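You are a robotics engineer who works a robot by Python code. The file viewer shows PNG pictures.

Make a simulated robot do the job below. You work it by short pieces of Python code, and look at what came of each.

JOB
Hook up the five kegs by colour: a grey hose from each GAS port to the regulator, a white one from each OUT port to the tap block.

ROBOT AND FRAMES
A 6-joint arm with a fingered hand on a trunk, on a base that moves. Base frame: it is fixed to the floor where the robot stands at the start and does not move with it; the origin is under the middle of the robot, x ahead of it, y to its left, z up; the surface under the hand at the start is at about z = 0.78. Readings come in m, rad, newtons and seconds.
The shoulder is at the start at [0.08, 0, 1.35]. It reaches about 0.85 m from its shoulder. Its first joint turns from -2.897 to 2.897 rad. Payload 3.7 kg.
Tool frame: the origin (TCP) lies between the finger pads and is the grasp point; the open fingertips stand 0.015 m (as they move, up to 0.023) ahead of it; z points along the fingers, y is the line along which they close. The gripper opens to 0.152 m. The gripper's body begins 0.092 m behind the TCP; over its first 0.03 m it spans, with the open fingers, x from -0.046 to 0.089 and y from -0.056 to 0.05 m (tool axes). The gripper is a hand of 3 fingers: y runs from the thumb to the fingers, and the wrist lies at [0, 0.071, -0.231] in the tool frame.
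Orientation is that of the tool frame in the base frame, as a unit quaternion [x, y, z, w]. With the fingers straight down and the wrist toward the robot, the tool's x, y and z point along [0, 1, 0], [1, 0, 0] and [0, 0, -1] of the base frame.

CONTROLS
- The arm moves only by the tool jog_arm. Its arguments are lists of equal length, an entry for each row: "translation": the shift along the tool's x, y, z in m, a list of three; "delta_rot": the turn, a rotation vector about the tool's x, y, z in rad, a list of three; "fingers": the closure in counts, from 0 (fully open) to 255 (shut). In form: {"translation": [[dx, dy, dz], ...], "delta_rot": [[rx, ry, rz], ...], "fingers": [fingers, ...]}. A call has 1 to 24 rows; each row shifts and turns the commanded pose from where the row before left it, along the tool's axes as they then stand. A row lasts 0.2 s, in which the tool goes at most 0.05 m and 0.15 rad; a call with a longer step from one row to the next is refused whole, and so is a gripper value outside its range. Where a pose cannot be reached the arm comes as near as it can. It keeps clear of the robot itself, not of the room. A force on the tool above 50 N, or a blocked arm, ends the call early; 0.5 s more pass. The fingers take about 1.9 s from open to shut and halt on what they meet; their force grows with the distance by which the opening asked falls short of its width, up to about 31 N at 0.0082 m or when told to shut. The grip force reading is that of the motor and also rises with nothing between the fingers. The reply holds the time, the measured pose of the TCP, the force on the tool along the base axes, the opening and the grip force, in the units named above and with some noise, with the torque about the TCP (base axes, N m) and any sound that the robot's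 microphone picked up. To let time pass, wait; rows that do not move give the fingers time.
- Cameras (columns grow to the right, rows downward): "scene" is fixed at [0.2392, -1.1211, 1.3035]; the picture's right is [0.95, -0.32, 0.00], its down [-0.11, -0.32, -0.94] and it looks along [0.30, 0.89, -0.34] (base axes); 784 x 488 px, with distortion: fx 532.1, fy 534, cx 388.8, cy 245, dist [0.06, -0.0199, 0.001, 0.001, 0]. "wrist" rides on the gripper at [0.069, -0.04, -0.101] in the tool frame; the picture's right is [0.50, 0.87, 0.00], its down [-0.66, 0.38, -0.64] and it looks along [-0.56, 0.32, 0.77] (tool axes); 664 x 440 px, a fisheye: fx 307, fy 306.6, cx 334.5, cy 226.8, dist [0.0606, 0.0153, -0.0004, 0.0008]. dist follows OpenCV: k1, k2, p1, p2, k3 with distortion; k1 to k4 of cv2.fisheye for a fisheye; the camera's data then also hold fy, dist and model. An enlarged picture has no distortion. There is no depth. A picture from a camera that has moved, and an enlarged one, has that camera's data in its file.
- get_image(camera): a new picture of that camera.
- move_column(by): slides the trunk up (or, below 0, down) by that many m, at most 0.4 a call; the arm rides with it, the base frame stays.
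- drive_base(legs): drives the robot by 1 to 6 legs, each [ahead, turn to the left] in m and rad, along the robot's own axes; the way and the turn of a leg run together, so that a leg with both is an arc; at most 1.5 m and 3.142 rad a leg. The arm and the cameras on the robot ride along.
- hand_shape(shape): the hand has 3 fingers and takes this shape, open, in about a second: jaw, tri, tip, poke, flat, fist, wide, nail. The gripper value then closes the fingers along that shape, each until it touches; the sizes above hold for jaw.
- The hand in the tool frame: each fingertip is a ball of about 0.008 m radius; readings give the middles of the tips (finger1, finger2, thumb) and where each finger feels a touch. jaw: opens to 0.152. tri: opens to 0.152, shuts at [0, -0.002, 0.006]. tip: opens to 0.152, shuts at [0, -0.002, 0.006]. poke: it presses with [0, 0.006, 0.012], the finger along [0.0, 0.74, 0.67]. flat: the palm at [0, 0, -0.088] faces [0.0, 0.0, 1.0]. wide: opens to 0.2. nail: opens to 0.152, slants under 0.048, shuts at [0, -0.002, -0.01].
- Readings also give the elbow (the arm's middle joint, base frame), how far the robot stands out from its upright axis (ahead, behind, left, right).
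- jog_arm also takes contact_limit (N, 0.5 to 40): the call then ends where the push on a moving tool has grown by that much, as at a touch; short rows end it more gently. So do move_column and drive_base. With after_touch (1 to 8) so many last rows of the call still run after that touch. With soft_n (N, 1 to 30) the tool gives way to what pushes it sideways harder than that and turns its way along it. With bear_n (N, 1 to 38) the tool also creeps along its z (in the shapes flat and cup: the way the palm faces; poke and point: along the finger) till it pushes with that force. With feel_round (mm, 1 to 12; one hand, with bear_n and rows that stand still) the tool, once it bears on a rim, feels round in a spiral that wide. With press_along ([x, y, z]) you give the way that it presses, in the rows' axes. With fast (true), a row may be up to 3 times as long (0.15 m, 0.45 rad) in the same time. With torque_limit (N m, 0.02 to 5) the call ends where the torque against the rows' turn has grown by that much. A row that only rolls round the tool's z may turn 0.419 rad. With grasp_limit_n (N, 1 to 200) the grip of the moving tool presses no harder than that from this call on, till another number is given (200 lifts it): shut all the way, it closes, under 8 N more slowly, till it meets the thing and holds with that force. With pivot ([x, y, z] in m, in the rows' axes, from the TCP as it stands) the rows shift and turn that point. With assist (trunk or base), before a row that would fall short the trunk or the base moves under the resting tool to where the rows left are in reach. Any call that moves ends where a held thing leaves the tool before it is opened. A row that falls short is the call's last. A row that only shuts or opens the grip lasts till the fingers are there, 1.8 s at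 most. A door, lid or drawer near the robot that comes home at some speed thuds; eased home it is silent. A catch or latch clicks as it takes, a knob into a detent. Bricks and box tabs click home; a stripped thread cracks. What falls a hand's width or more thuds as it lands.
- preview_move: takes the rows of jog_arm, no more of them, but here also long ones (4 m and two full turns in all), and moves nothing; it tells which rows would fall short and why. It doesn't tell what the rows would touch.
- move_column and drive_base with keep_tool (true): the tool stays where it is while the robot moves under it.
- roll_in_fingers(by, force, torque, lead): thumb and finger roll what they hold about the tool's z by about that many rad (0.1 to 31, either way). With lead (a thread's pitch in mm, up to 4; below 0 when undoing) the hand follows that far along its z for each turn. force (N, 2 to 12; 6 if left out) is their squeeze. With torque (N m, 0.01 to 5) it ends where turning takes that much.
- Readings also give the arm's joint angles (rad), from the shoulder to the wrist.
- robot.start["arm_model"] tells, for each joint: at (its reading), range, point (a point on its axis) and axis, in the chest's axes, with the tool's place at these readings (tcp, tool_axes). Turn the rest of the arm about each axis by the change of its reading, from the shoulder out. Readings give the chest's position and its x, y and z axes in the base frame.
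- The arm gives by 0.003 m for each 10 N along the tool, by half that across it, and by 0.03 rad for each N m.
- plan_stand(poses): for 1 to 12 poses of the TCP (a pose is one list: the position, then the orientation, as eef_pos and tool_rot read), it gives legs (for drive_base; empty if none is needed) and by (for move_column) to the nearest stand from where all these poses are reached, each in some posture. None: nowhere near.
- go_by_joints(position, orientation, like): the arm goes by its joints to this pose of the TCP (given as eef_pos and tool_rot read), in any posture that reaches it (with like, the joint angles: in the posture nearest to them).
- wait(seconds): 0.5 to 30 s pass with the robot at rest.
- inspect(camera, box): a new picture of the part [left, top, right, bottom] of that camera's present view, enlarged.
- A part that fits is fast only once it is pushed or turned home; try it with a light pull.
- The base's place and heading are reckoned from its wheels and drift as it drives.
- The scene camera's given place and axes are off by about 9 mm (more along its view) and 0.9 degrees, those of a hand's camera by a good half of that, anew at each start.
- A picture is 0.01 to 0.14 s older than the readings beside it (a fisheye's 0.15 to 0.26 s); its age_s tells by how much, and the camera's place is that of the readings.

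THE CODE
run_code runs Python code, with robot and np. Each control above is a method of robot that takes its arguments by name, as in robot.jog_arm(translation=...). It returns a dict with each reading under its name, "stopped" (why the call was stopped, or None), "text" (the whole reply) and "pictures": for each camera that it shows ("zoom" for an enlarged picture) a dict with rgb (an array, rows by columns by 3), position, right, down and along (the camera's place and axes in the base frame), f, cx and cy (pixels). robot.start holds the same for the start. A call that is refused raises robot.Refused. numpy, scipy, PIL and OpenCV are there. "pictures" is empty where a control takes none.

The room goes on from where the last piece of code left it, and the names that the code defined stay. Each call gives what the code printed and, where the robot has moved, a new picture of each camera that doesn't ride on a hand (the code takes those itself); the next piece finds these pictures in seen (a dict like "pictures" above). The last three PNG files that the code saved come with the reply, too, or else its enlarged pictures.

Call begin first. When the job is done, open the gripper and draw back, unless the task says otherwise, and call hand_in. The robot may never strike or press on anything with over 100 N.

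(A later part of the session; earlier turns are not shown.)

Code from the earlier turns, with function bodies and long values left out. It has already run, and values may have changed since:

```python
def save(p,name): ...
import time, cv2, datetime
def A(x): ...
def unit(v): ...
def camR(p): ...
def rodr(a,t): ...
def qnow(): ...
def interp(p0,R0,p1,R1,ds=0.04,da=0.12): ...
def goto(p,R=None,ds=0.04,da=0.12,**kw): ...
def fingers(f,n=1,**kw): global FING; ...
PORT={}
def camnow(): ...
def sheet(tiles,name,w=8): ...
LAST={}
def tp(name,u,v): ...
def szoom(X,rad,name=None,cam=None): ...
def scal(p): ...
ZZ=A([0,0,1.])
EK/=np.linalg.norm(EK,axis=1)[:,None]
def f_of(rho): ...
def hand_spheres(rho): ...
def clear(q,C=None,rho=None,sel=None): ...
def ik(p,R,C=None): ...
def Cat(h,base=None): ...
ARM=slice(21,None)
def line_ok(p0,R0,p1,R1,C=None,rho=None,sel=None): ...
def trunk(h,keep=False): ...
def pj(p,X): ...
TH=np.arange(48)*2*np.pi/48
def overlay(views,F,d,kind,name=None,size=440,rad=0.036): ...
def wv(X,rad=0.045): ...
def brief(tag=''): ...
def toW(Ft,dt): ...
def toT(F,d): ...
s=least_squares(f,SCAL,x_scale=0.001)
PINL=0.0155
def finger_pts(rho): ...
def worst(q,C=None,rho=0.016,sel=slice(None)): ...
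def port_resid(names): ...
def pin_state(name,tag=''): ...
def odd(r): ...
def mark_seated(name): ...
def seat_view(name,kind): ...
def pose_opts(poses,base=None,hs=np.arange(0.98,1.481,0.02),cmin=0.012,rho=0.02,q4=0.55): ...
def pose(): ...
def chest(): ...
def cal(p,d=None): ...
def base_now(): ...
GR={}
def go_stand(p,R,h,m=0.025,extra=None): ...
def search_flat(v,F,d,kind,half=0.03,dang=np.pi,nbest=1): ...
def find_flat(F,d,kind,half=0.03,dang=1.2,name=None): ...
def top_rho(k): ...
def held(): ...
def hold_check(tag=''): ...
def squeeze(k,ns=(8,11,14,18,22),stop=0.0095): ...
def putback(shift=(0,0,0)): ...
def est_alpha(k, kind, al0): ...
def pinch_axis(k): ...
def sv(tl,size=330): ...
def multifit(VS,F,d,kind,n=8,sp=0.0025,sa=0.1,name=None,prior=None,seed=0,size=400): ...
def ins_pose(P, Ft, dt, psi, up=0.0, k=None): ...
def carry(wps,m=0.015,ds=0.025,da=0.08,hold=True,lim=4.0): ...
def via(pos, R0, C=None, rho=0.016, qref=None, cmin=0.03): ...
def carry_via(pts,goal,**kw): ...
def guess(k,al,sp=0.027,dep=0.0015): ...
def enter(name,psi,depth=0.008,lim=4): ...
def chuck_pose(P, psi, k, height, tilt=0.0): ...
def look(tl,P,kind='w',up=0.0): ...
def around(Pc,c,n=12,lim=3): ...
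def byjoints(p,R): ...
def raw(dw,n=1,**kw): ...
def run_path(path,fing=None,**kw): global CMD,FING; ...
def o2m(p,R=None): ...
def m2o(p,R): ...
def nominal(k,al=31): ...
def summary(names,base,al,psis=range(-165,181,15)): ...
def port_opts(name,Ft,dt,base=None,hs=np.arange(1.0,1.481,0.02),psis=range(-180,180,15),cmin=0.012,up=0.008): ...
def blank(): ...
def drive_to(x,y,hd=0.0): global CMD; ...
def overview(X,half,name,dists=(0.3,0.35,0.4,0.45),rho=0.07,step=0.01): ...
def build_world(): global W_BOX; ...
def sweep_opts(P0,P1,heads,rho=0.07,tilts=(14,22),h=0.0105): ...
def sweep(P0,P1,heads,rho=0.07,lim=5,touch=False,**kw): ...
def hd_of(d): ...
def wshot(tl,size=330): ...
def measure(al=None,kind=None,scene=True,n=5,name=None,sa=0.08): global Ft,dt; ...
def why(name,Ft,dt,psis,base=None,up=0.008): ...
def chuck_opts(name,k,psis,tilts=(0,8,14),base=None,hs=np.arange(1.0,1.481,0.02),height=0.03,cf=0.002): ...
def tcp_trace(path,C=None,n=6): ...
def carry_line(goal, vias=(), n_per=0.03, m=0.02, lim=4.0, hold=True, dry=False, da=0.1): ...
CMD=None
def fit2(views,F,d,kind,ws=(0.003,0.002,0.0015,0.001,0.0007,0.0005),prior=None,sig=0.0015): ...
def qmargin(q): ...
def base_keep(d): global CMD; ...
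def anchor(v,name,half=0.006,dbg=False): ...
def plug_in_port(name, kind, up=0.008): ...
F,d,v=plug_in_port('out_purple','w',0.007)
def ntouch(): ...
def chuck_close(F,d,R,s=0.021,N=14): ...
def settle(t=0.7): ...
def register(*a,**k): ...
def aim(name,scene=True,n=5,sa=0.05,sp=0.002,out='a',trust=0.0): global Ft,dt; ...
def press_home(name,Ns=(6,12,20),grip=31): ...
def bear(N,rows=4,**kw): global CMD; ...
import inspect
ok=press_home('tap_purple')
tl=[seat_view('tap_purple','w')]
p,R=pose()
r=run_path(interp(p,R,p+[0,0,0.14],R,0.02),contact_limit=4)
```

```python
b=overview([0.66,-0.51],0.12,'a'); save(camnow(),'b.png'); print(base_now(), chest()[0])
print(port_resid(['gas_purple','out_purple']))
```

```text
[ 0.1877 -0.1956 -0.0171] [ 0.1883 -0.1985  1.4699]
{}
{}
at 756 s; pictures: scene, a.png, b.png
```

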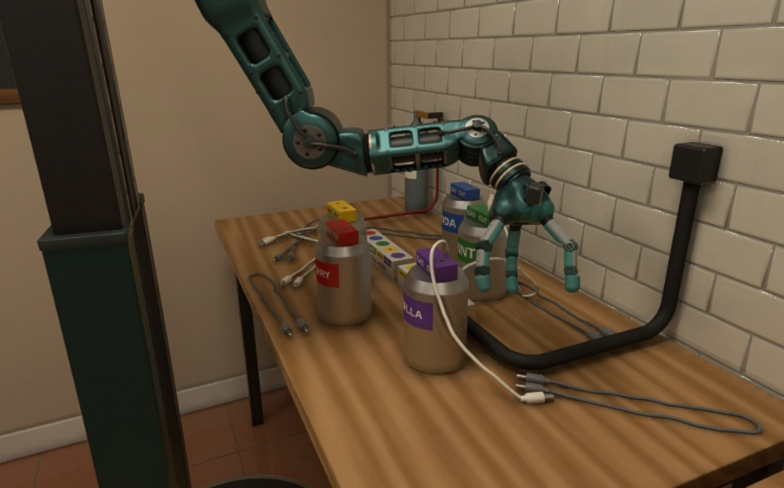

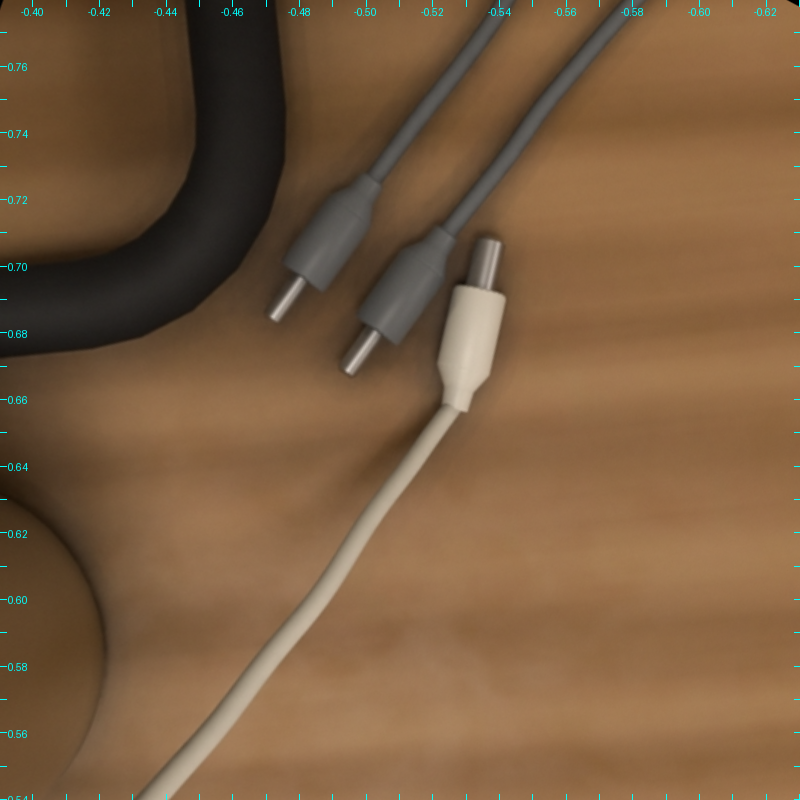

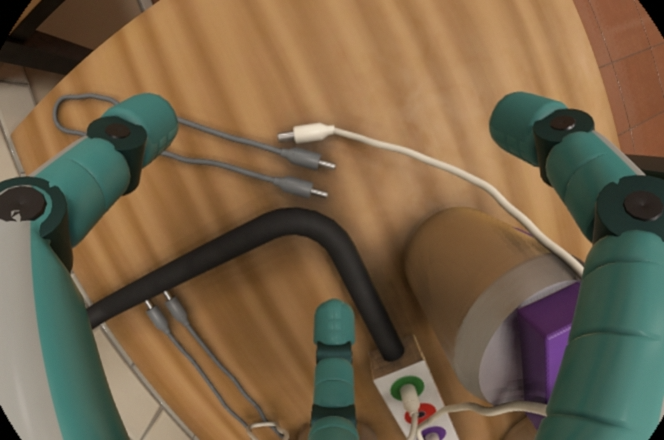

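```python
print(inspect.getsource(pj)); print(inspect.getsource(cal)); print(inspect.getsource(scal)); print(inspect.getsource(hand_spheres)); print(EK)
zs=scal(szoom(A([0.66,-0.45,0.86]),0.15))
def polydist(p,L):
    a=L[:-1]; ab=L[1:]-a; t=np.clip(((p-a)*ab).sum(1)/(ab*ab).sum(1),0,1); return np.linalg.norm(p-a-t[:,None]*ab,axis=1).min()
def hose3d(name,pts,v2,L2,zr=(0.781,1.02)):
    o=LAST[name][3]['position']; out=[]; L2=A(L2,float)
    for u,w in pts:
        X=tp(name,u,w); zz=np.arange(zr[0],zr[1],0.001); C=o+(X-o)*((zz-o[2])/(X[2]-o[2]))[:,None]; uv=pj(v2,C)
        dd=A([polydist(p,L2) for p in uv]); i=dd.argmin(); out.append(C[i]); print((u,w),C[i],round(dd[i],1))
    return A(out)
H5=hose3d('a',[(455,405),(420,455),(375,520),(325,595),(270,660),(220,725),(155,795)],zs,[(458,424),(420,392),(370,350),(320,310),(285,275),(255,228),(232,170),(218,110),(215,50),(222,10)])
save(zs,'c.png')
```

```text
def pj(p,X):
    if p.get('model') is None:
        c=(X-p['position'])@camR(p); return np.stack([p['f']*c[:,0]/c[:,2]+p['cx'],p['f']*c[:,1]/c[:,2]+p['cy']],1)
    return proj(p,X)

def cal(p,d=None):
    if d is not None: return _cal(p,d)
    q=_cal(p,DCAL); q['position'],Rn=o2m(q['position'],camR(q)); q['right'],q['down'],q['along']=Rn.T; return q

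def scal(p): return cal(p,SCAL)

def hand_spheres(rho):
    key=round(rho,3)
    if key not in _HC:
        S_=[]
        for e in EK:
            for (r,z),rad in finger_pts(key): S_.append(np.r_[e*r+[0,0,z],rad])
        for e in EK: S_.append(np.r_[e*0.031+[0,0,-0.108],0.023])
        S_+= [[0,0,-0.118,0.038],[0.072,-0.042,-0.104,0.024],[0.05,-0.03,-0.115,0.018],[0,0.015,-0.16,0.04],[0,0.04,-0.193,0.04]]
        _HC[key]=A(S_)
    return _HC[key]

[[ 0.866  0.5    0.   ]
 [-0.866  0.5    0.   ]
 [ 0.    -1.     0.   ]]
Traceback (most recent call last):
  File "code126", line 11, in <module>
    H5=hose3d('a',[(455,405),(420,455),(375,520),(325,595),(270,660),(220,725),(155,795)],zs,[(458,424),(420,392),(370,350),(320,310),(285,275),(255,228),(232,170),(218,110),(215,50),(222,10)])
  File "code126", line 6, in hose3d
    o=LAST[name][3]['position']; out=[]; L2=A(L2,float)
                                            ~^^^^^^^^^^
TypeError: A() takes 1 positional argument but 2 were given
at 756 s; pictures: 1426_zoom.png
```

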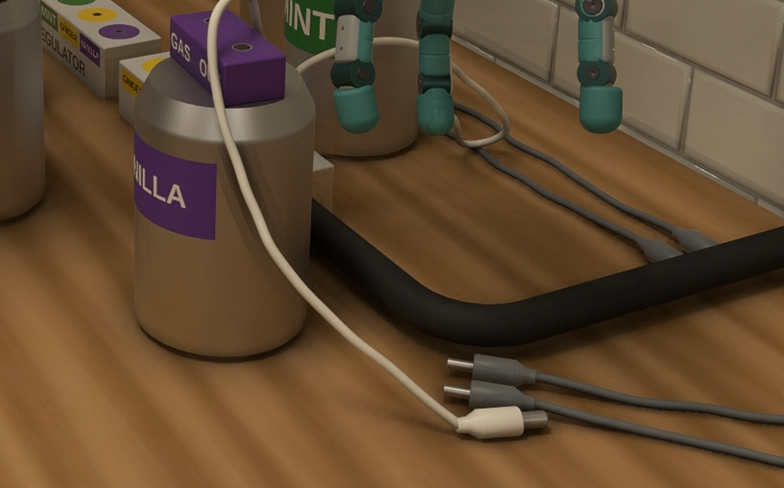

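```python
def hose3d(name,pts,v2,L2,zr=(0.781,1.02)):
    o=LAST[name][3]['position']; out=[]; L2=A(L2)*1.0
    for u,w in pts:
        X=tp(name,u,w); zz=np.arange(zr[0],zr[1],0.001); C=o+(X-o)*((zz-o[2])/(X[2]-o[2]))[:,None]; uv=pj(v2,C)
        dd=A([polydist(p,L2) for p in uv]); i=dd.argmin(); out.append(C[i]); print((u,w),C[i],round(dd[i],1))
    return A(out)
H5=hose3d('a',[(455,405),(420,455),(375,520),(325,595),(270,660),(220,725),(155,795)],zs,[(458,424),(420,392),(370,350),(320,310),(285,275),(255,228),(232,170),(218,110),(215,50),(222,10)])
print(finger_pts(0.02),finger_pts(0.008))
blank()
```

```text
(455, 405) [ 0.6583 -0.5267  0.788 ] 0.6
(420, 455) [ 0.6443 -0.5157  0.802 ] 0.4
(375, 520) [ 0.6278 -0.5031  0.817 ] 0.1
(325, 595) [ 0.6108 -0.4907  0.832 ] 0.7
(270, 660) [ 0.5977 -0.4782  0.844 ] 0.4
(220, 725) [ 0.5863 -0.4684  0.856 ] 0.3
(155, 795) [ 0.5767 -0.4572  0.871 ] 0.5
[(array([ 0.02, -0.01]), 0.008), (array([ 0.0305, -0.0132]), 0.009), (array([ 0.041 , -0.0164]), 0.01), (array([ 0.0508, -0.0316]), 0.011), (array([ 0.0606, -0.0467]), 0.013), (array([ 0.0534, -0.0625]), 0.013), (array([ 0.0462, -0.0782]), 0.013)] [(array([ 0.008, -0.01 ]), 0.008), (array([ 0.0185, -0.0132]), 0.009), (array([ 0.029 , -0.0164]), 0.01), (array([ 0.0407, -0.0301]), 0.011), (array([ 0.0525, -0.0438]), 0.013), (array([ 0.048 , -0.0605]), 0.013), (array([ 0.0435, -0.0773]), 0.013)]
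at 756 s; pictures: a.png
```

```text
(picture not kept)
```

```python
def R_down(hd,j,tilt=0.0,thd=None):
    e=A([np.cos(hd),np.sin(hd),0]); R=np.stack([e,np.cross(-ZZ,e),-ZZ],1)@np.stack([EK[j],np.cross([0,0,1],EK[j]),[0,0,1]],1).T
    if tilt: t=A([np.cos(thd),np.sin(thd),0]); R=rodr(np.cross(t,ZZ),np.radians(tilt))@R   # fingers point toward heading thd
    return R
def hose_pose(P,hd,j,tilt=0,thd=None,below=0.002):
    R=R_down(hd,j,tilt,thd); return A(P)-R@(A([0,0,-0.010-below])+0.003*EK[j]),R
Ph=A([0.620,-0.4975,0.824]); hh=np.arctan2(-0.6,0.8)
res=[]
for sgn in (1,-1):
  for j in range(3):
    for tl_ in (0,15,25):
        g=hose_pose(Ph,hh+sgn*np.pi/2,j,tl_,hh)
        ps=[(g[0]+[0,0,0.06],g[1]),g,(A([0.66,-0.58,0.93]),g[1]),(A([0.70,-0.63,1.0]),g[1]),(A([0.66,-0.66,0.88]),g[1]),(A([0.61,-0.60,0.815]),g[1])]
        o=pose_opts(ps,rho=0.025)
        if o: print(sgn,j,tl_,max(o),[x[1] for x in o]); res.append((max(o),sgn,j,tl_,ps))
blank()
```

```text
1 1 0 (0.3, 1.34, 0.21, 0.016) [1.32, 1.34, 1.36]
-1 0 0 (0.457, 1.28, 0.32, 0.026) [1.18, 1.2, 1.22, 1.24, 1.26, 1.28, 1.3, 1.32]
at 756 s; pictures: a.png
```

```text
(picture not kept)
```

```python
_,sgn,j,tl_,ps=max(res,key=lambda r:r[0]); fingers(f_of(0.027),1,grasp_limit_n=8)
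go_stand(*ps[0],1.28); settle(0.5)
print(line_ok(*pose(),*ps[1],rho=0.027))
r=run_path(interp(*pose(),*ps[1],0.005),contact_limit=3); settle(0.5); brief()
v=wv(Ph,0.06); s=scal(szoom(Ph,0.08)); sheet([cv2.resize(v['rgb'],(600,400)),cv2.resize(s['rgb'],(600,400))],'a.png',2)
```

```text
Traceback (most recent call last):
  File "code129", line 2, in <module>
    go_stand(*ps[0],1.28); settle(0.5)
    ~~~~~~~~^^^^^^^^^^^^^
  File "code57", line 17, in go_stand
    q=ik(p,R,Cat(h)); assert h<h0; move_q(q,m,extra=extra); trunk(h)
                                                            ~~~~~^^^
  File "code20", line 65, in trunk
    c=min(clear(qnow(),Cat(chest()[0][2]+s*t)) for t in np.linspace(0.2,1,8)); assert c>min(0.015,clear(qnow())-0.002),('trunk clearance',c)
                                                                                      ^^^^^^^^^^^^^^^^^^^^^^^^^^^^^^^^
AssertionError: ('trunk clearance', np.float64(0.005381566401007667))
at 769 s; pictures: scene
```

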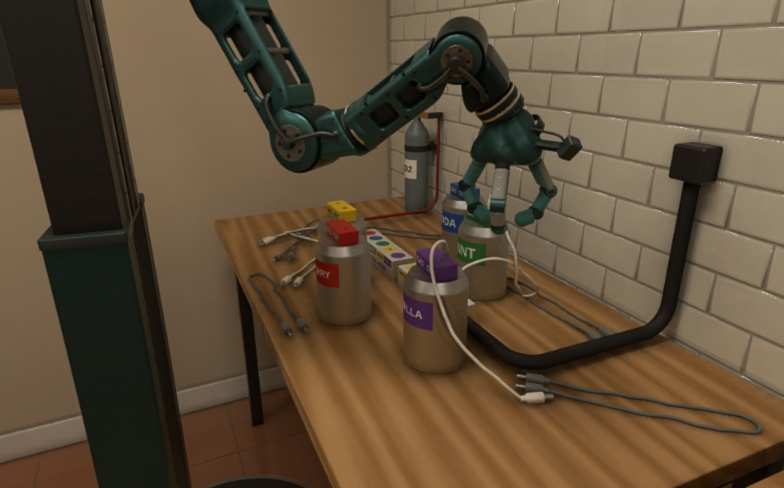

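```python
Ph=A([0.631,-0.5055,0.814]); g=hose_pose(Ph,hh-np.pi/2,0)
for rho in (0.027,0.02):
    print([worst(ik(g[0]+[0,0,dz],g[1],Cat(1.28)),Cat(1.28),rho) for dz in (0,0.03,0.06,0.1,0.14)])
print(pose()[0],chest()[0]); blank()
```

```text
[(11, 15, 0.0139), (11, 15, 0.0139), (11, 15, 0.014), (11, 15, 0.0221), (11, 9, 0.0253)]
[(11, 15, 0.0176), (11, 15, 0.0177), (11, 15, 0.0177), (11, 15, 0.024), (11, 9, 0.0281)]
[ 0.6236 -0.4961  1.0609] [ 0.1882 -0.1987  1.4698]
at 769 s; pictures: a.png
```

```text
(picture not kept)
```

```python
fingers(f_of(0.024)); goto(g[0]+[0,0,0.06+chest()[0][2]-1.28],g[1]); trunk(1.28); settle(0.5)
print(line_ok(*pose(),*g,rho=0.024))
r=run_path(interp(*pose(),*g,0.005),contact_limit=3); settle(0.5); brief()
def two(X,r1=0.06,r2=0.08,name='a',size=(600,400)):
    v=wv(X,r1); s=scal(szoom(X,r2)); sheet([cv2.resize(v['rgb'],size,interpolation=cv2.INTER_AREA),cv2.resize(s['rgb'],size,interpolation=cv2.INTER_AREA)],name+'.png',2); return v,s
two(Ph);
```

```text
(np.float64(0.0154), np.float64(0.36))
 F [-0.34, 0.1, -0.08] open 0.0321 grip 0.1 rho [24.1 23.2 23.4] tz [-10.6  -8.9 -10.2] h [33.2 31.7 32.8] touch []
at 778 s; pictures: scene, a.png
```

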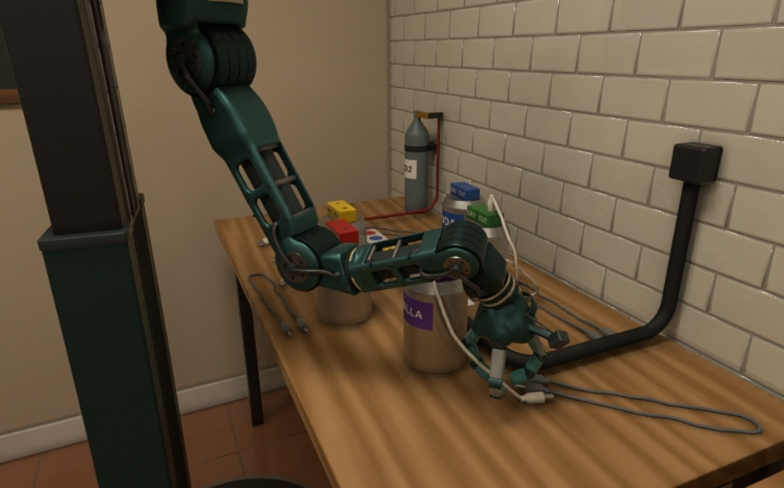

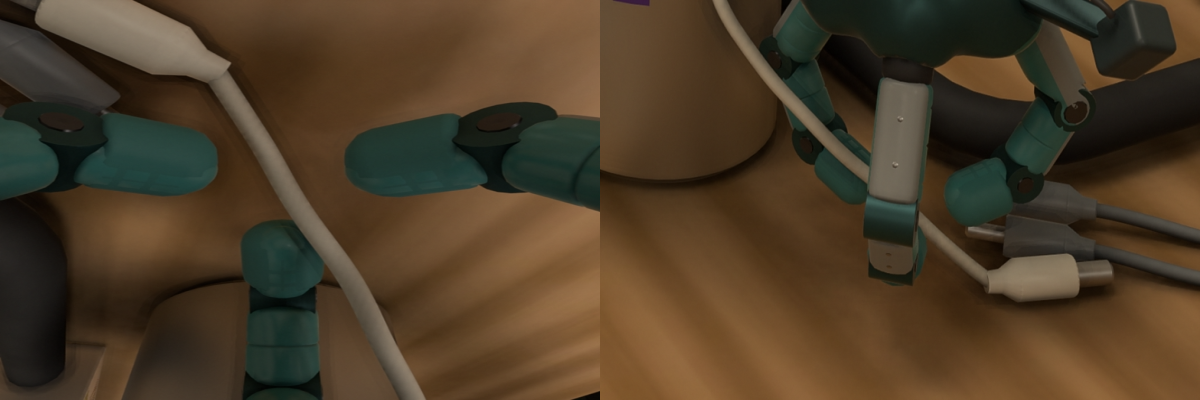

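```python
fingers(255,1,grasp_limit_n=8); settle(0.5); brief('shut')
p,R=pose(); r=run_path(interp(p,R,p+[0.005,-0.015,0.06],R,0.006),contact_limit=3); settle(0.5); brief('up')
two(pose()[0]+[0,0,-0.01],0.06,0.09);
```

```text
shut F [0.07, -0.01, 0.33] open 0.0 grip 7.4 rho [ 9.8 10.1  8.9] tz [-8.2 -8.7 -8. ] h [30.9 31.5 30.7] touch []
up F [0.44, -0.36, -0.2] open 0.0 grip 8.1 rho [ 9.8 10.1  8.9] tz [-8.2 -8.7 -8. ] h [91.  91.6 90.8] touch []
at 784 s; pictures: scene, a.png
```

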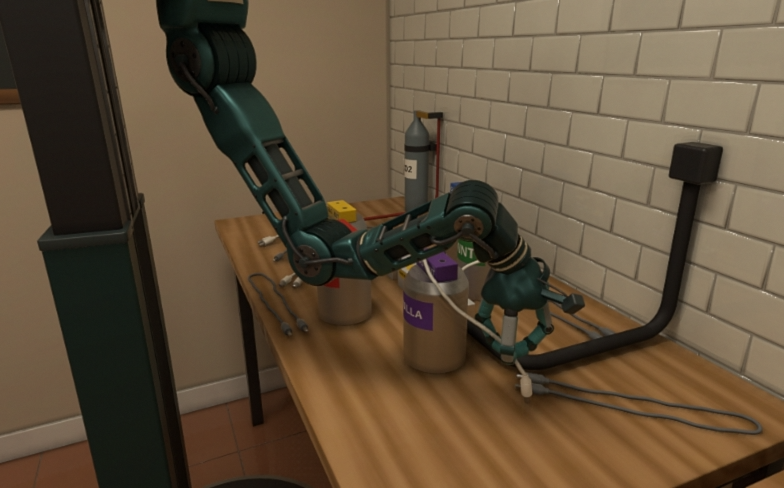

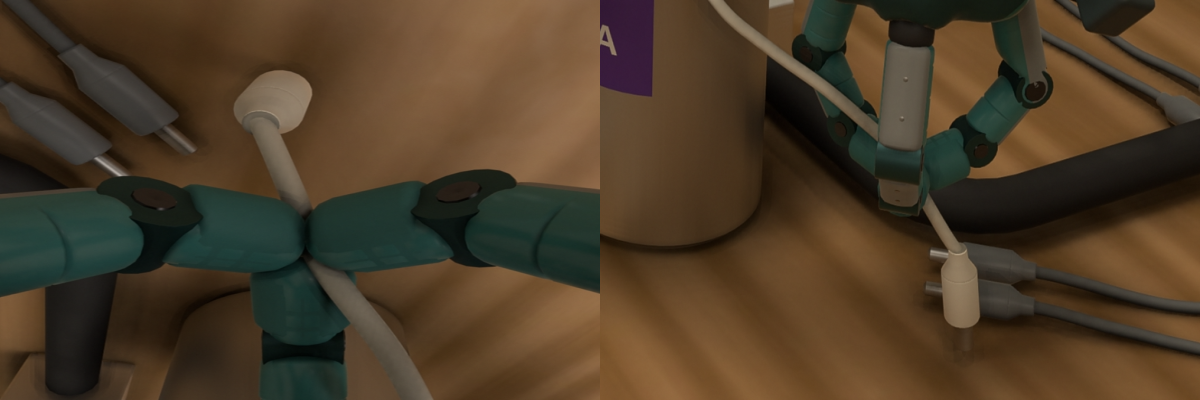

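```python
p,R=pose()
for G in ([0.66,-0.58,0.95],[0.68,-0.62,1.03],[0.68,-0.66,1.06],[0.68,-0.66,1.12]):
    print(G,line_ok(p,R,A(G),R,rho=0.01),ik(A(G),R))
r=goto([0.66,-0.58,0.95],R,ds=0.01,contact_limit=3); brief()
r=goto([0.68,-0.62,1.03],R,ds=0.01,contact_limit=3); settle(1.0); brief()
two(pose()[0]+[0,0,-0.02],0.06,0.09);
```

```text
[0.66, -0.58, 0.95] (np.float64(0.0395), np.float64(0.319)) [ 0.8435  0.7611  1.426   0.4493 -1.6282  2.5629]
[0.68, -0.62, 1.03] (np.float64(0.0395), np.float64(0.279)) [ 0.8638  1.0145  1.2051  0.4613 -1.6646  2.5625]
[0.68, -0.66, 1.06] (np.float64(0.0395), np.float64(0.298)) [ 0.9086  1.177   0.9496  0.4822 -1.5986  2.4872]
[0.68, -0.66, 1.12] (np.float64(0.0395), np.float64(0.22)) [ 0.9086  1.2993  0.9085  0.4846 -1.6705  2.525 ]
 F [0.2, 0.3, -0.9] open 0.0 grip 8.2 rho [ 9.8 10.1  8.9] tz [-8.2 -8.7 -8. ] h [177.7 178.3 177.5] touch []
 F [0.15, 0.28, -0.38] open 0.0 grip 7.6 rho [ 9.8 10.1  8.9] tz [-8.2 -8.7 -8. ] h [257.  257.6 256.8] touch []
at 798 s; pictures: scene, a.png
```

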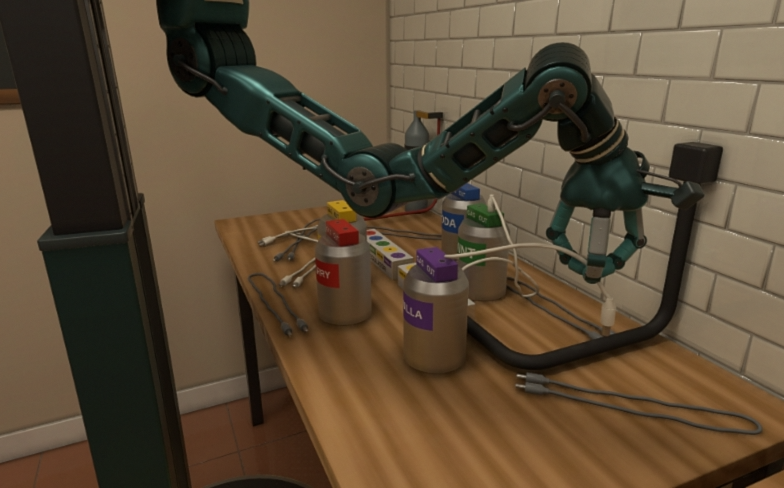

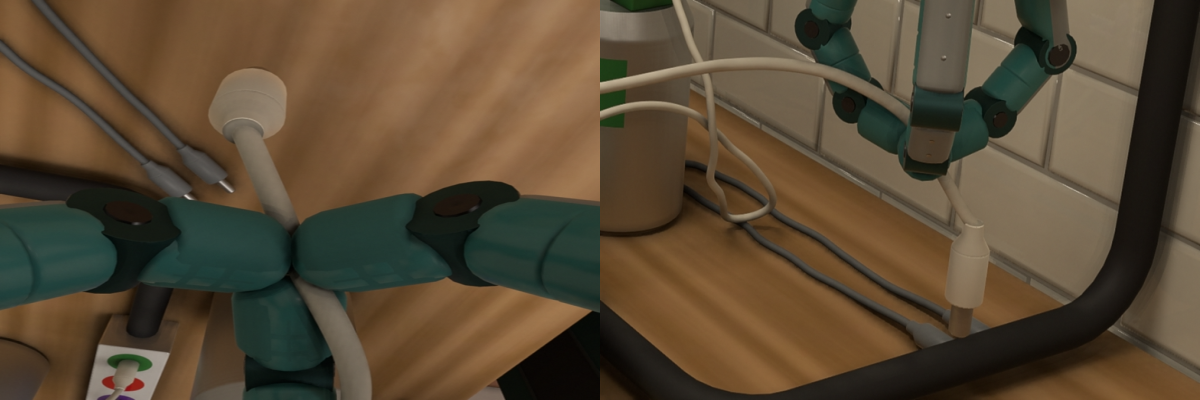

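```python
def ray(v,uv):
    d=camR(v)@A([(uv[0]-v['cx'])/v['f'],(uv[1]-v['cy'])/v['f'],1]); return v['position'],unit(d)
def tri(v1,u1,v2,u2):
    (o1,d1),(o2,d2)=ray(v1,u1),ray(v2,u2); t=np.linalg.lstsq(np.c_[d1,-d2],o2-o1,rcond=None)[0]; a,b=o1+t[0]*d1,o2+t[1]*d2; return (a+b)/2,np.linalg.norm(a-b)
def unsheet(v,u,off=0,size=(600,400)): h,w=v['rgb'].shape[:2]; return ((u[0]-off+0.5)*w/size[0]-0.5,(u[1]+0.5)*h/size[1]-0.5)
v,s=two(pose()[0]+[0,0,-0.02],0.06,0.09)
T,e=tri(v,unsheet(v,(243,130)),s,unsheet(s,(972,226),600)); print(T,e,pose()[1].T@(T-pose()[0]))
GR['kind']='w'
F,d=multifit([wv(T-[0,0,0.02],0.04),scal(szoom(T-[0,0,0.02],0.05))],T-[0,0,0.0365],-ZZ,'w',n=5,sa=0.05,name='a'); print(F,d); Ft,dt=toT(F,d); print(Ft,dt)
```

```text
[ 0.6989 -0.6391  1.0033] 0.0015684323120872706 [ 0.0169 -0.0228  0.0254]
  fit 227 tip [ 699.  -638.8  953.9] [ 0.0065  0.0109 -0.9999] [(104, 104, 104), (130, 176, 189)] [[1.5, 1.0]]
  fit 227 tip [ 699.  -638.8  953.9] [ 0.007   0.0114 -0.9999] [(103, 103, 103), (131, 176, 190)] [[1.5, 1.0]]
[ 0.6989 -0.639   0.9694] [ 0.0065  0.0109 -0.9999]
[ 0.0169 -0.0228  0.0593] [-0.0074 -0.0068  0.9999]
at 798 s; pictures: a.png
```

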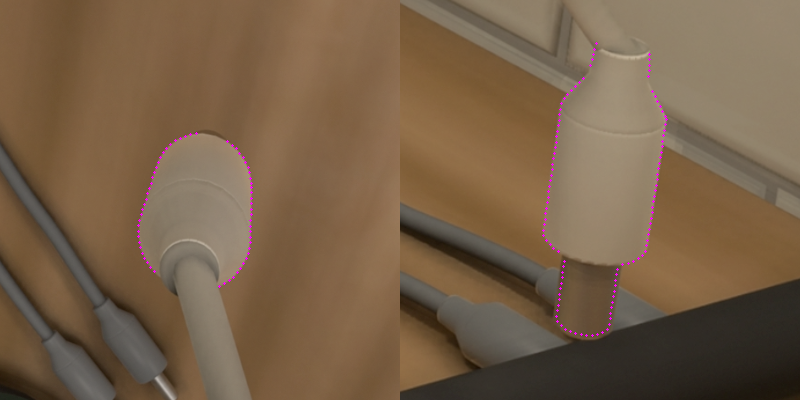

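```python
p,R=pose(); ex=R@(-unit(A([Ft[0],Ft[1],0]))); print('exit heading',np.degrees(hd_of(ex)))
def dangle_pose(P,R,up=0.0): return A(P)+up*ZZ-R@Ft,R
for da in range(-30,91,15):
    Rn=rodr(ZZ,np.radians(da))@R; g=dangle_pose(PORT['out_purple'],Rn,PINL); c=(PORT['out_purple']+[0,0,0.012],Rn)
    o=pose_opts([(g[0]+[0,0,0.06],Rn),g,c,(g[0]+[-0.05,0,0.06],Rn)],rho=0.02,q4=0.6)
    print(da,max(o) if o else None,[x[1] for x in o])
blank()
```

```text
exit heading 136.3608413190209
-30 None []
-15 None []
0 None []
15 None []
30 None []
45 None []
60 None []
75 None []
90 None []
at 798 s; pictures: a.png
```

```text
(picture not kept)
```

```python
print(qnow())
for da in (-90,-60,-30,0,30,60):
    Rn=rodr(ZZ,np.radians(da))@R; g=dangle_pose(PORT['out_purple'],Rn,PINL)
    for h in (1.28,1.38,1.48):
        q=ik(*g,Cat(h)); print(da,h,None if q is None else (q.round(2),round(qmargin(q),2),worst(q,Cat(h),0.02,ARM)))
blank()
```

```text
[ 0.866  1.007  1.222  0.464 -1.672  2.566]
-90 1.28 (array([ 0.28,  0.7 ,  2.15, -1.09, -2.35, -2.72]), np.float64(-0.4), (34, 5, 0.0426))
-90 1.38 (array([ 0.28,  0.44,  2.09, -0.87, -2.17, -2.38]), np.float64(-0.22), (34, 5, 0.066))
-90 1.48 (array([ 0.28,  0.26,  1.92, -0.74, -1.93, -2.1 ]), np.float64(0.02), (34, 5, 0.1425))
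-60 1.28 (array([ 0.32,  0.64,  2.34, -0.71, -2.33, -2.97]), np.float64(-0.38), (34, 5, 0.0379))
-60 1.38 (array([ 0.32,  0.35,  2.27, -0.56, -2.04, -2.71]), np.float64(-0.09), (34, 5, 0.0598))
-60 1.48 (array([ 0.32,  0.14,  2.1 , -0.5 , -1.7 , -2.51]), np.float64(0.24), (34, 5, 0.148))
-30 1.28 (array([ 0.45,  0.62,  2.46, -0.17, -2.38, -3.12]), np.float64(-0.43), (34, 9, 0.0482))
-30 1.38 (array([ 0.45,  0.29,  2.39, -0.12, -1.98, -3.05]), np.float64(-0.11), (34, 5, 0.0695))
-30 1.48 (array([ 0.45,  0.06,  2.2 , -0.11, -1.57, -3.  ]), np.float64(-0.06), (24, 9, 0.1541))
0 1.28 (array([ 0.62,  0.62,  2.46,  0.48, -2.38,  3.1 ]), np.float64(-0.44), (34, 20, 0.0622))
0 1.38 (array([ 0.62,  0.29,  2.39,  0.36, -2.02,  2.9 ]), np.float64(-0.07), (34, 5, 0.0862))
0 1.48 (array([ 0.62,  0.06,  2.2 ,  0.33, -1.63,  2.75]), np.float64(0.19), (24, 9, 0.1541))
30 1.28 (array([ 0.75,  0.64,  2.34,  1.01, -2.37,  2.93]), np.float64(-0.42), (34, 20, 0.0735))
30 1.38 (array([ 0.75,  0.35,  2.27,  0.78, -2.14,  2.57]), np.float64(-0.2), (34, 5, 0.1052))
30 1.48 (array([ 0.75,  0.14,  2.1 ,  0.66, -1.85,  2.29]), np.float64(0.1), (24, 9, 0.1543))
60 1.28 (array([ 0.79,  0.7 ,  2.15,  1.38, -2.44,  2.68]), np.float64(-0.49), (34, 20, 0.0802))
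60 1.38 (array([ 0.79,  0.44,  2.09,  1.06, -2.33,  2.25]), np.float64(-0.38), (34, 5, 0.1249))
60 1.48 (array([ 0.79,  0.26,  1.92,  0.84, -2.13,  1.89]), np.float64(-0.18), (24, 9, 0.1543))
at 798 s; pictures: a.png
```

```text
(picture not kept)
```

```python
b=base_now()
for bx in (0.14,0.10):
  for da in range(-15,61,15):
    Rn=rodr(ZZ,np.radians(da))@R; g=dangle_pose(PORT['out_purple'],Rn,PINL); c=(PORT['out_purple']+[0,0,0.012],Rn)
    o=pose_opts([(g[0]+[0,0,0.03],Rn),g,c,(g[0]+[-0.03,0,0.03],Rn)],base=(bx,b[1],b[2]),rho=0.02,q4=0.6)
    print(bx,da,max(o) if o else None,[x[1] for x in o])
print(ik(A([0.62,-0.52,1.10]),R,Cat(1.47)),ik(A([0.62,-0.52,1.10]),R,Cat(1.47,(0.1,b[1],b[2]))),ik(A([0.62,-0.52,1.10]),R,Cat(1.28)))
blank()
```

```text
0.14 -15 None []
0.14 0 (0.403, 1.48, 0.1, 0.091) [1.44, 1.46, 1.48]
0.14 15 (0.442, 1.48, 0.14, 0.091) [1.46, 1.48]
0.14 30 (0.334, 1.48, 0.03, 0.091) [1.48]
0.14 45 None []
0.14 60 None []
0.1 -15 None []
0.1 0 (0.373, 1.48, 0.07, 0.091) [1.44, 1.46, 1.48]
0.1 15 (0.502, 1.48, 0.2, 0.091) [1.44, 1.46, 1.48]
0.1 30 (0.402, 1.48, 0.1, 0.091) [1.46, 1.48]
0.1 45 None []
0.1 60 None []
[ 0.8225  0.5173  1.7454  0.4408 -1.6893  2.6106] [ 0.6885  0.6852  1.4182  0.3649 -1.5004  2.6486] [ 0.8225  0.9199  1.8385  0.5236 -2.1307  2.8525]
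at 798 s; pictures: a.png
```

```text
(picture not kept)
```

```python
def chk(p,R,C=None,rho=0.012,m=0.0):
    q=ik(A(p),R,C); assert q is not None and qmargin(q)>m and q[2]>0.55 and clear(q,C,rho)>0.01,('bad pose',q); return q
p,R=pose(); chk(p,R,Cat(1.36)); trunk(1.36,keep=True)
G=A([0.62,-0.52,1.09]); chk(G,R); r=goto(G,R,ds=0.015,contact_limit=3); assert not r['stopped']
chk(G,R,Cat(1.47)); trunk(1.47,keep=True); base_keep(-0.08); settle(0.6)
Rn=rodr(ZZ,np.radians(15))@R; g=dangle_pose(PORT['out_purple'],Rn,PINL)
G=g[0]+[-0.03,-0.03,0.035]; print(line_ok(*pose(),G,Rn)); chk(G,Rn); r=goto(G,Rn,ds=0.015,contact_limit=3); settle(1.0); brief()
save(camnow(),'b.png'); szoom(A([0.6,-0.33,0.97]),0.16,'c');
```

```text
Traceback (most recent call last):
  File "code138", line 4, in <module>
    G=A([0.62,-0.52,1.09]); chk(G,R); r=goto(G,R,ds=0.015,contact_limit=3); assert not r['stopped']
                            ~~~^^^^^
  File "code138", line 2, in chk
    q=ik(A(p),R,C); assert q is not None and qmargin(q)>m and q[2]>0.55 and clear(q,C,rho)>0.01,('bad pose',q); return q
                           ^^^^^^^^^^^^^^^^^^^^^^^^^^^^^^^^^^^^^^^^^^^^^^^^^^^^^^^^^^^^^^^^^^^^
AssertionError: ('bad pose', array([ 0.8255,  0.7081,  1.8541,  0.4771, -1.9591,  2.7454]))
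at 800 s; pictures: scene
```

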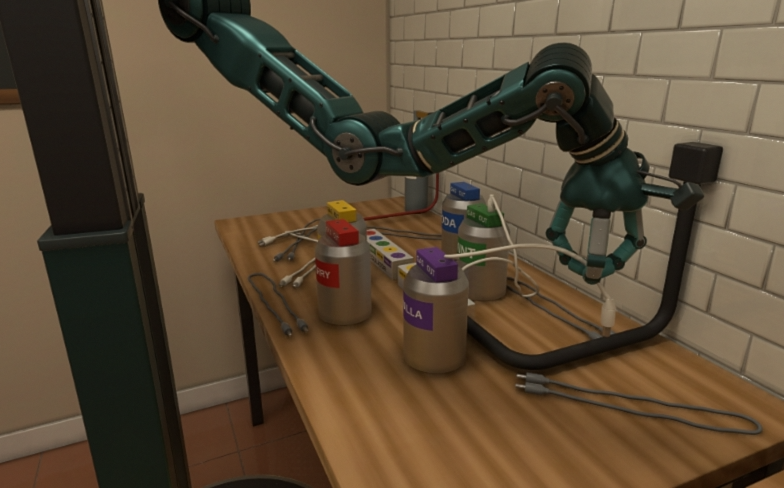

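```python
p,R=pose(); chk(p,R,Cat(1.44)); trunk(1.44,keep=True)
G=A([0.62,-0.52,1.09]); chk(G,R); r=goto(G,R,ds=0.015,contact_limit=3); assert not r['stopped']
chk(G,R,Cat(1.47)); trunk(1.47,keep=True); base_keep(-0.08); settle(0.6)
Rn=rodr(ZZ,np.radians(15))@R; g=dangle_pose(PORT['out_purple'],Rn,PINL)
G=g[0]+[-0.03,-0.03,0.035]; print(line_ok(*pose(),G,Rn)); chk(G,Rn); r=goto(G,Rn,ds=0.015,contact_limit=3); settle(1.0); brief()
save(camnow(),'b.png'); szoom(A([0.6,-0.33,0.97]),0.16,'c');
```

```text
base None {} [ 0.1094 -0.1965 -0.0181]
(np.float64(0.1128), np.float64(0.148))
 F [0.27, 0.0, -0.15] open 0.0 grip 8.5 rho [ 9.8 10.1  8.9] tz [-8.2 -8.7 -8. ] h [312.6 313.2 312.4] touch []
at 820 s; pictures: scene, b.png, c.png
```

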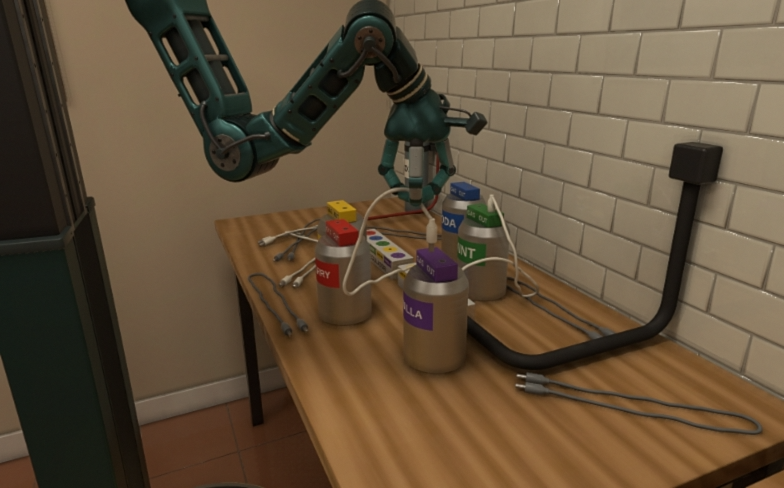

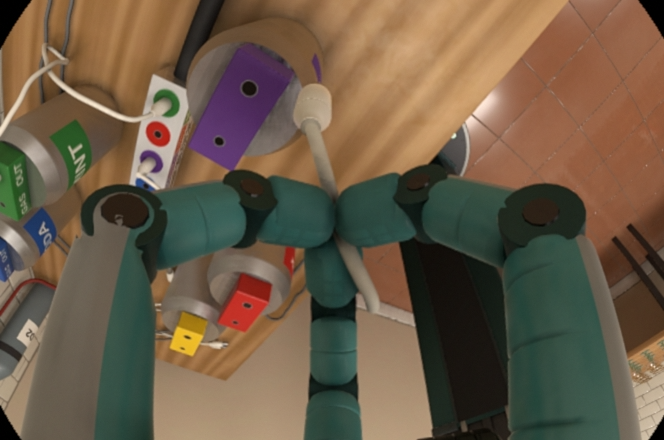

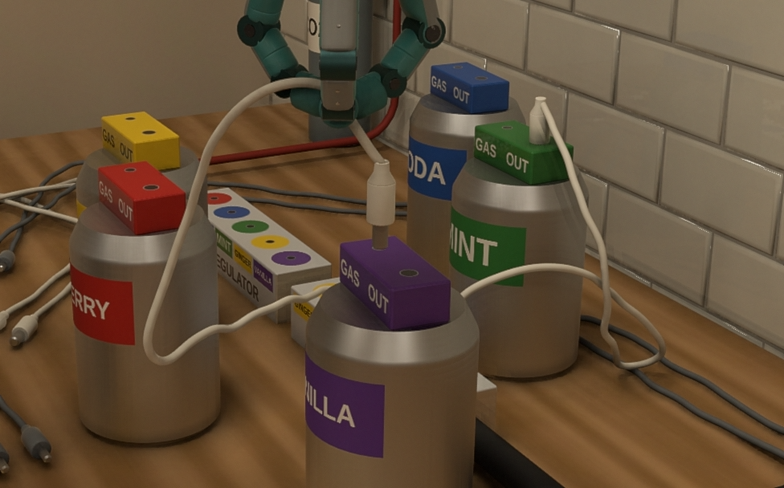

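```python
g=dangle_pose(PORT['out_purple'],Rn,PINL+0.008); r=goto(*g,ds=0.008,contact_limit=3); settle(1.0)
aim('out_purple',sa=0.03)
```

```text
anchors [[-2.97, -2.17, 0.48], [1.05, -0.91, 0.55]]
  fit 222 tip [ 577.5 -394.1  981.9] [-0.0064 -0.0471 -0.9989] [(73, 87, 106), (149, 163, 182)] []
  fit 216 tip [ 577.4 -393.9  981.9] [-0.0089 -0.0441 -0.999 ] [(73, 91, 106), (143, 161, 182)] []
alpha 3.2 side -0.9  sp 69.1  axis offset from pinch (u,v,z) mm [  8.5 -24.4  -0.8]
aim tip xy [-4.1 -3.3] depth -7.2 tilt 2.7 F [0.22, -0.07, -0.45] grip 8.2 0.0 []
at 825 s; pictures: scene, a.png
```

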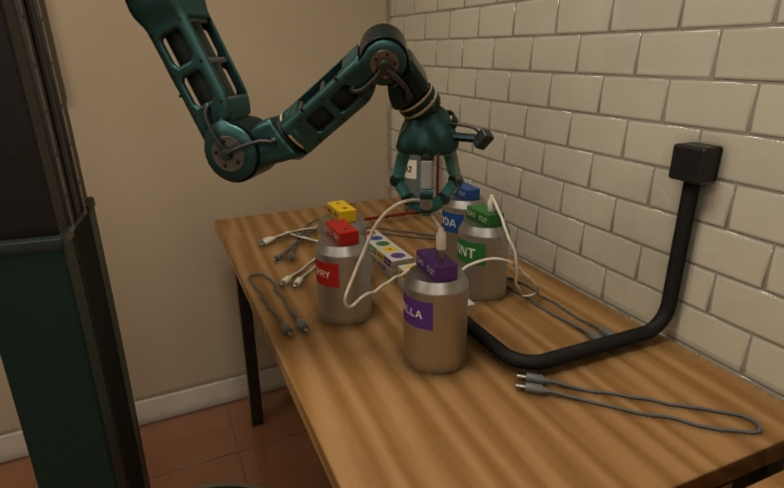

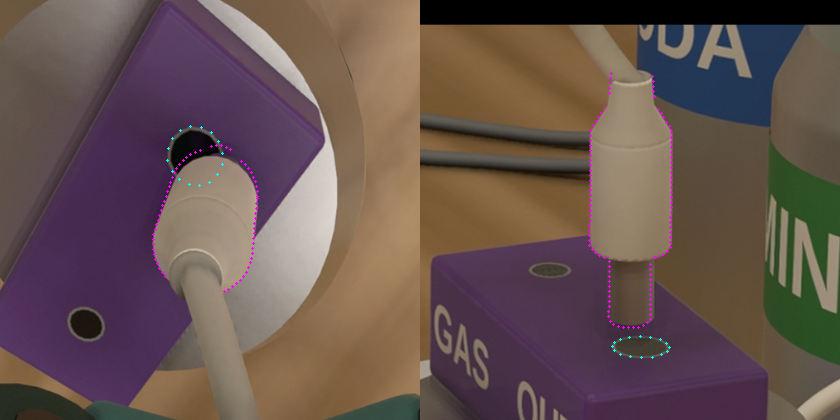

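```python
def aimd(name,scene=True,n=4,sp=0.002,out='a',wv_=60,zp=0.0,show=True):
    # dangling plug: taken as nearly upright
    global Ft,dt
    settle(0.8); F,d=toW(Ft,dt); d=-ZZ; P=PORT[name]; mid=(F+P)/2+[0,0,0.008]; rad=0.035+0.5*np.linalg.norm(F-P); vs=[wv(mid,rad)]+([scal(szoom(mid,rad))] if scene else [])
    an=[anchor(v,name) for v in vs]; print('  anchors',[None if a is None else a['_anch'].tolist() for a in an]); vs=[v if a is None else a for v,a in zip(vs,an)]
    F0=F.copy(); pr=lambda F,d:np.r_[d[:2]*wv_,(F-F0)[2]*1000*zp]
    F,d=multifit(vs,F,d,GR['kind'],n=n,sa=0.01,sp=sp,prior=pr); Ft,dt=toT(F,d); pin_state(name,'aim')
    tl=[]
    for v in vs:
        t=overlay([v],F,d,GR['kind'],size=420,rad=0.042)[0]; sc=v['f']/np.linalg.norm(F-v['position']); c=pj(v,(F-0.008*d)[None])[0]; k=420/(2*0.042*sc)
        for u in (pj(v,P+(0.0044 if name[:3] in('gas','reg') else 0.0057)*np.c_[np.cos(TH[::3]),np.sin(TH[::3]),0*TH[::3]])-c)*k+210: cv2.circle(t,(int(round(u[0])),int(round(u[1]))),1,(0,255,255),-1)
        tl.append(t)
    if show: sheet(tl,out+'.png',len(tl))
    return F+PINL*d-P
def nudge(dv): p,R=CMD if (CMD is not None and np.linalg.norm(CMD[0]-pose()[0])<0.003) else pose(); return run_path(interp(p,R,pose()[0]+A(dv),R,0.003))
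e=aimd('out_purple',show=False)
nudge([-e[0],-e[1],0.003-e[2]]); e=aimd('out_purple')
```

```text
anchors [[-2.97, -2.17, 0.45], [1.0, -0.86, 0.55]]
  fit 241 tip [ 577.4 -391.9  981.2] [-0.0062 -0.0043 -1.    ] [(101, 101, 101), (140, 179, 180)] []
  fit 241 tip [ 577.4 -391.9  981.2] [-0.0062 -0.0043 -1.    ] [(100, 100, 100), (141, 180, 181)] []
aim tip xy [-4.1 -1.2] depth -6.5 tilt 0.4 F [0.01, 0.06, -0.06] grip 7.4 0.0 []
  anchors [None, [1.05, -0.91, 0.46]]
  fit 194 tip [ 582.7 -387.2  976. ] [-0.006   0.0008 -1.    ] [(33, 44, 100), (161, 180, 180)] []
  fit 193 tip [ 582.7 -387.2  976. ] [-0.0058  0.0007 -1.    ] [(33, 42, 99), (160, 180, 180)] []
aim tip xy [1.1 3.5] depth -1.3 tilt 0.3 F [-0.08, -0.05, -0.13] grip 8.2 0.0 []
at 828 s; pictures: scene, a.png
```

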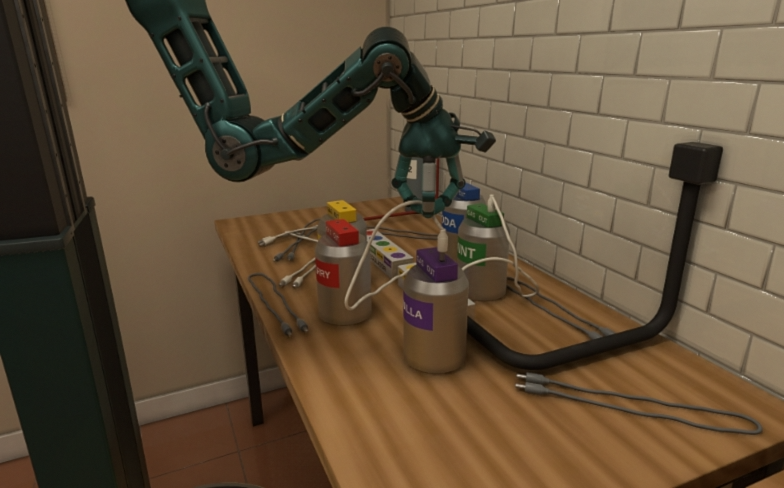

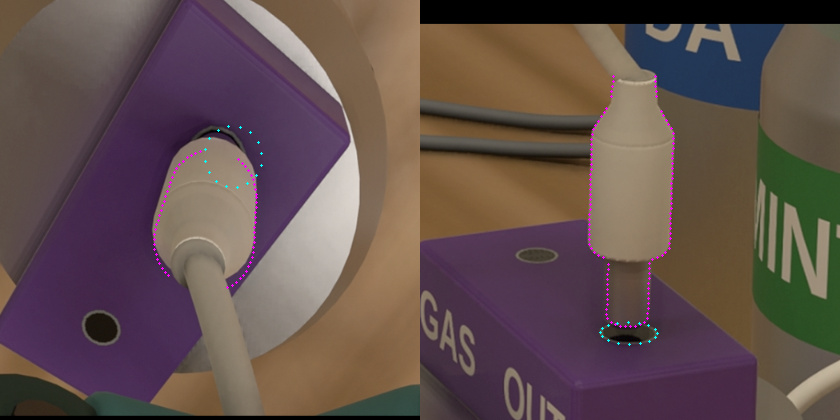

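```python
p,R=pose(); run_path(interp(p,R,p+[0,0,-0.009],R,0.0015)); settle(1.0); brief()
two(PORT['out_purple']+[0,0,0.025],0.045,0.05);
```

```text
F [0.16, 0.11, -0.12] open 0.0 grip 8.3 rho [ 9.8 10.1  8.9] tz [-8.2 -8.7 -8. ] h [273.9 274.5 273.8] touch []
at 831 s; pictures: scene, a.png
```

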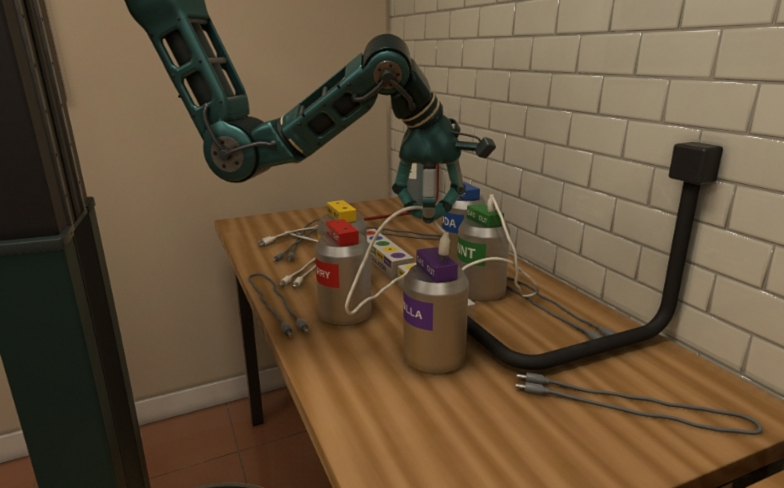

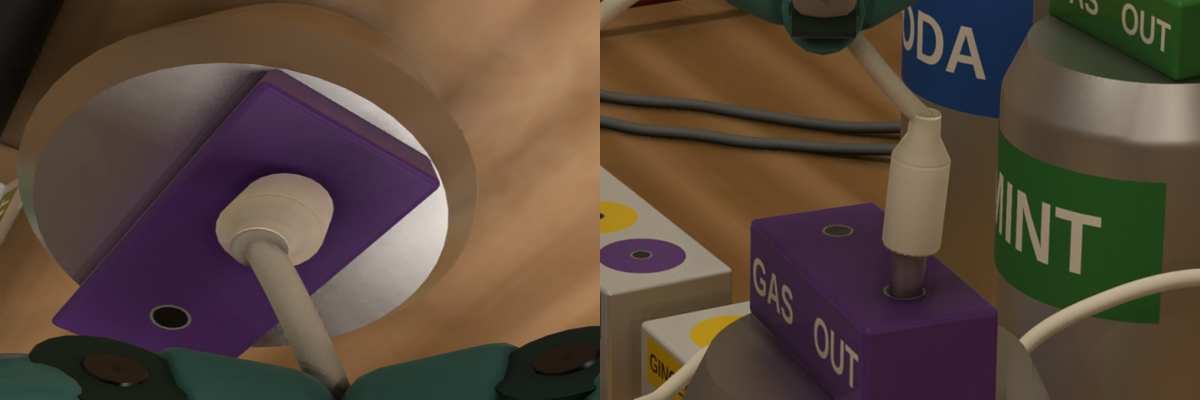

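```python
P=PORT['out_purple']+A([0.0,0,0]); p,R=pose()
# true port position in the hand's frame: use the first good wrist anchor (offset applied to Ft before)
F,d=toW(Ft,dt); print(F-P, p-P)
fingers(243,2); settle(0.5); brief('loose')
tl=[]; 
def shot2(tl,X,r1=0.045,r2=0.05,size=(450,300)): tl+= [cv2.resize(wv(X,r1)['rgb'],size,interpolation=cv2.INTER_AREA),cv2.resize(szoom(X,r2)['rgb'],size,interpolation=cv2.INTER_AREA)]
shot2(tl,P+[0,0,0.035])
Pt=P+A([0.0015,0.003,0]); ctr=lambda h: Pt+[0,0,h]-R@A([0,0,-0.009])
mid=0.45*p+0.55*ctr(0.057)+[0,0,0.003]
run_path(interp(p,R,mid,R,0.002),contact_limit=2); settle(0.5); brief('mid'); shot2(tl,P+[0,0,0.035]); sheet(tl,'a.png',2)
```

```text
[0.0025 0.004  0.0086] [-0.0184  0.0158  0.071 ]
loose F [-0.04, -0.05, -0.27] open 0.0074 grip 0.0 rho [12.  12.7 13. ] tz [-9.5 -9.7 -9.7] h [275.1 275.4 275.4] touch []
mid F [0.15, -0.13, -0.02] open 0.0074 grip 0.0 rho [11.9 11.9 13. ] tz [-10.6  -9.7  -9.7] h [265.7 265.  265. ] touch []
at 836 s; pictures: scene, a.png
```

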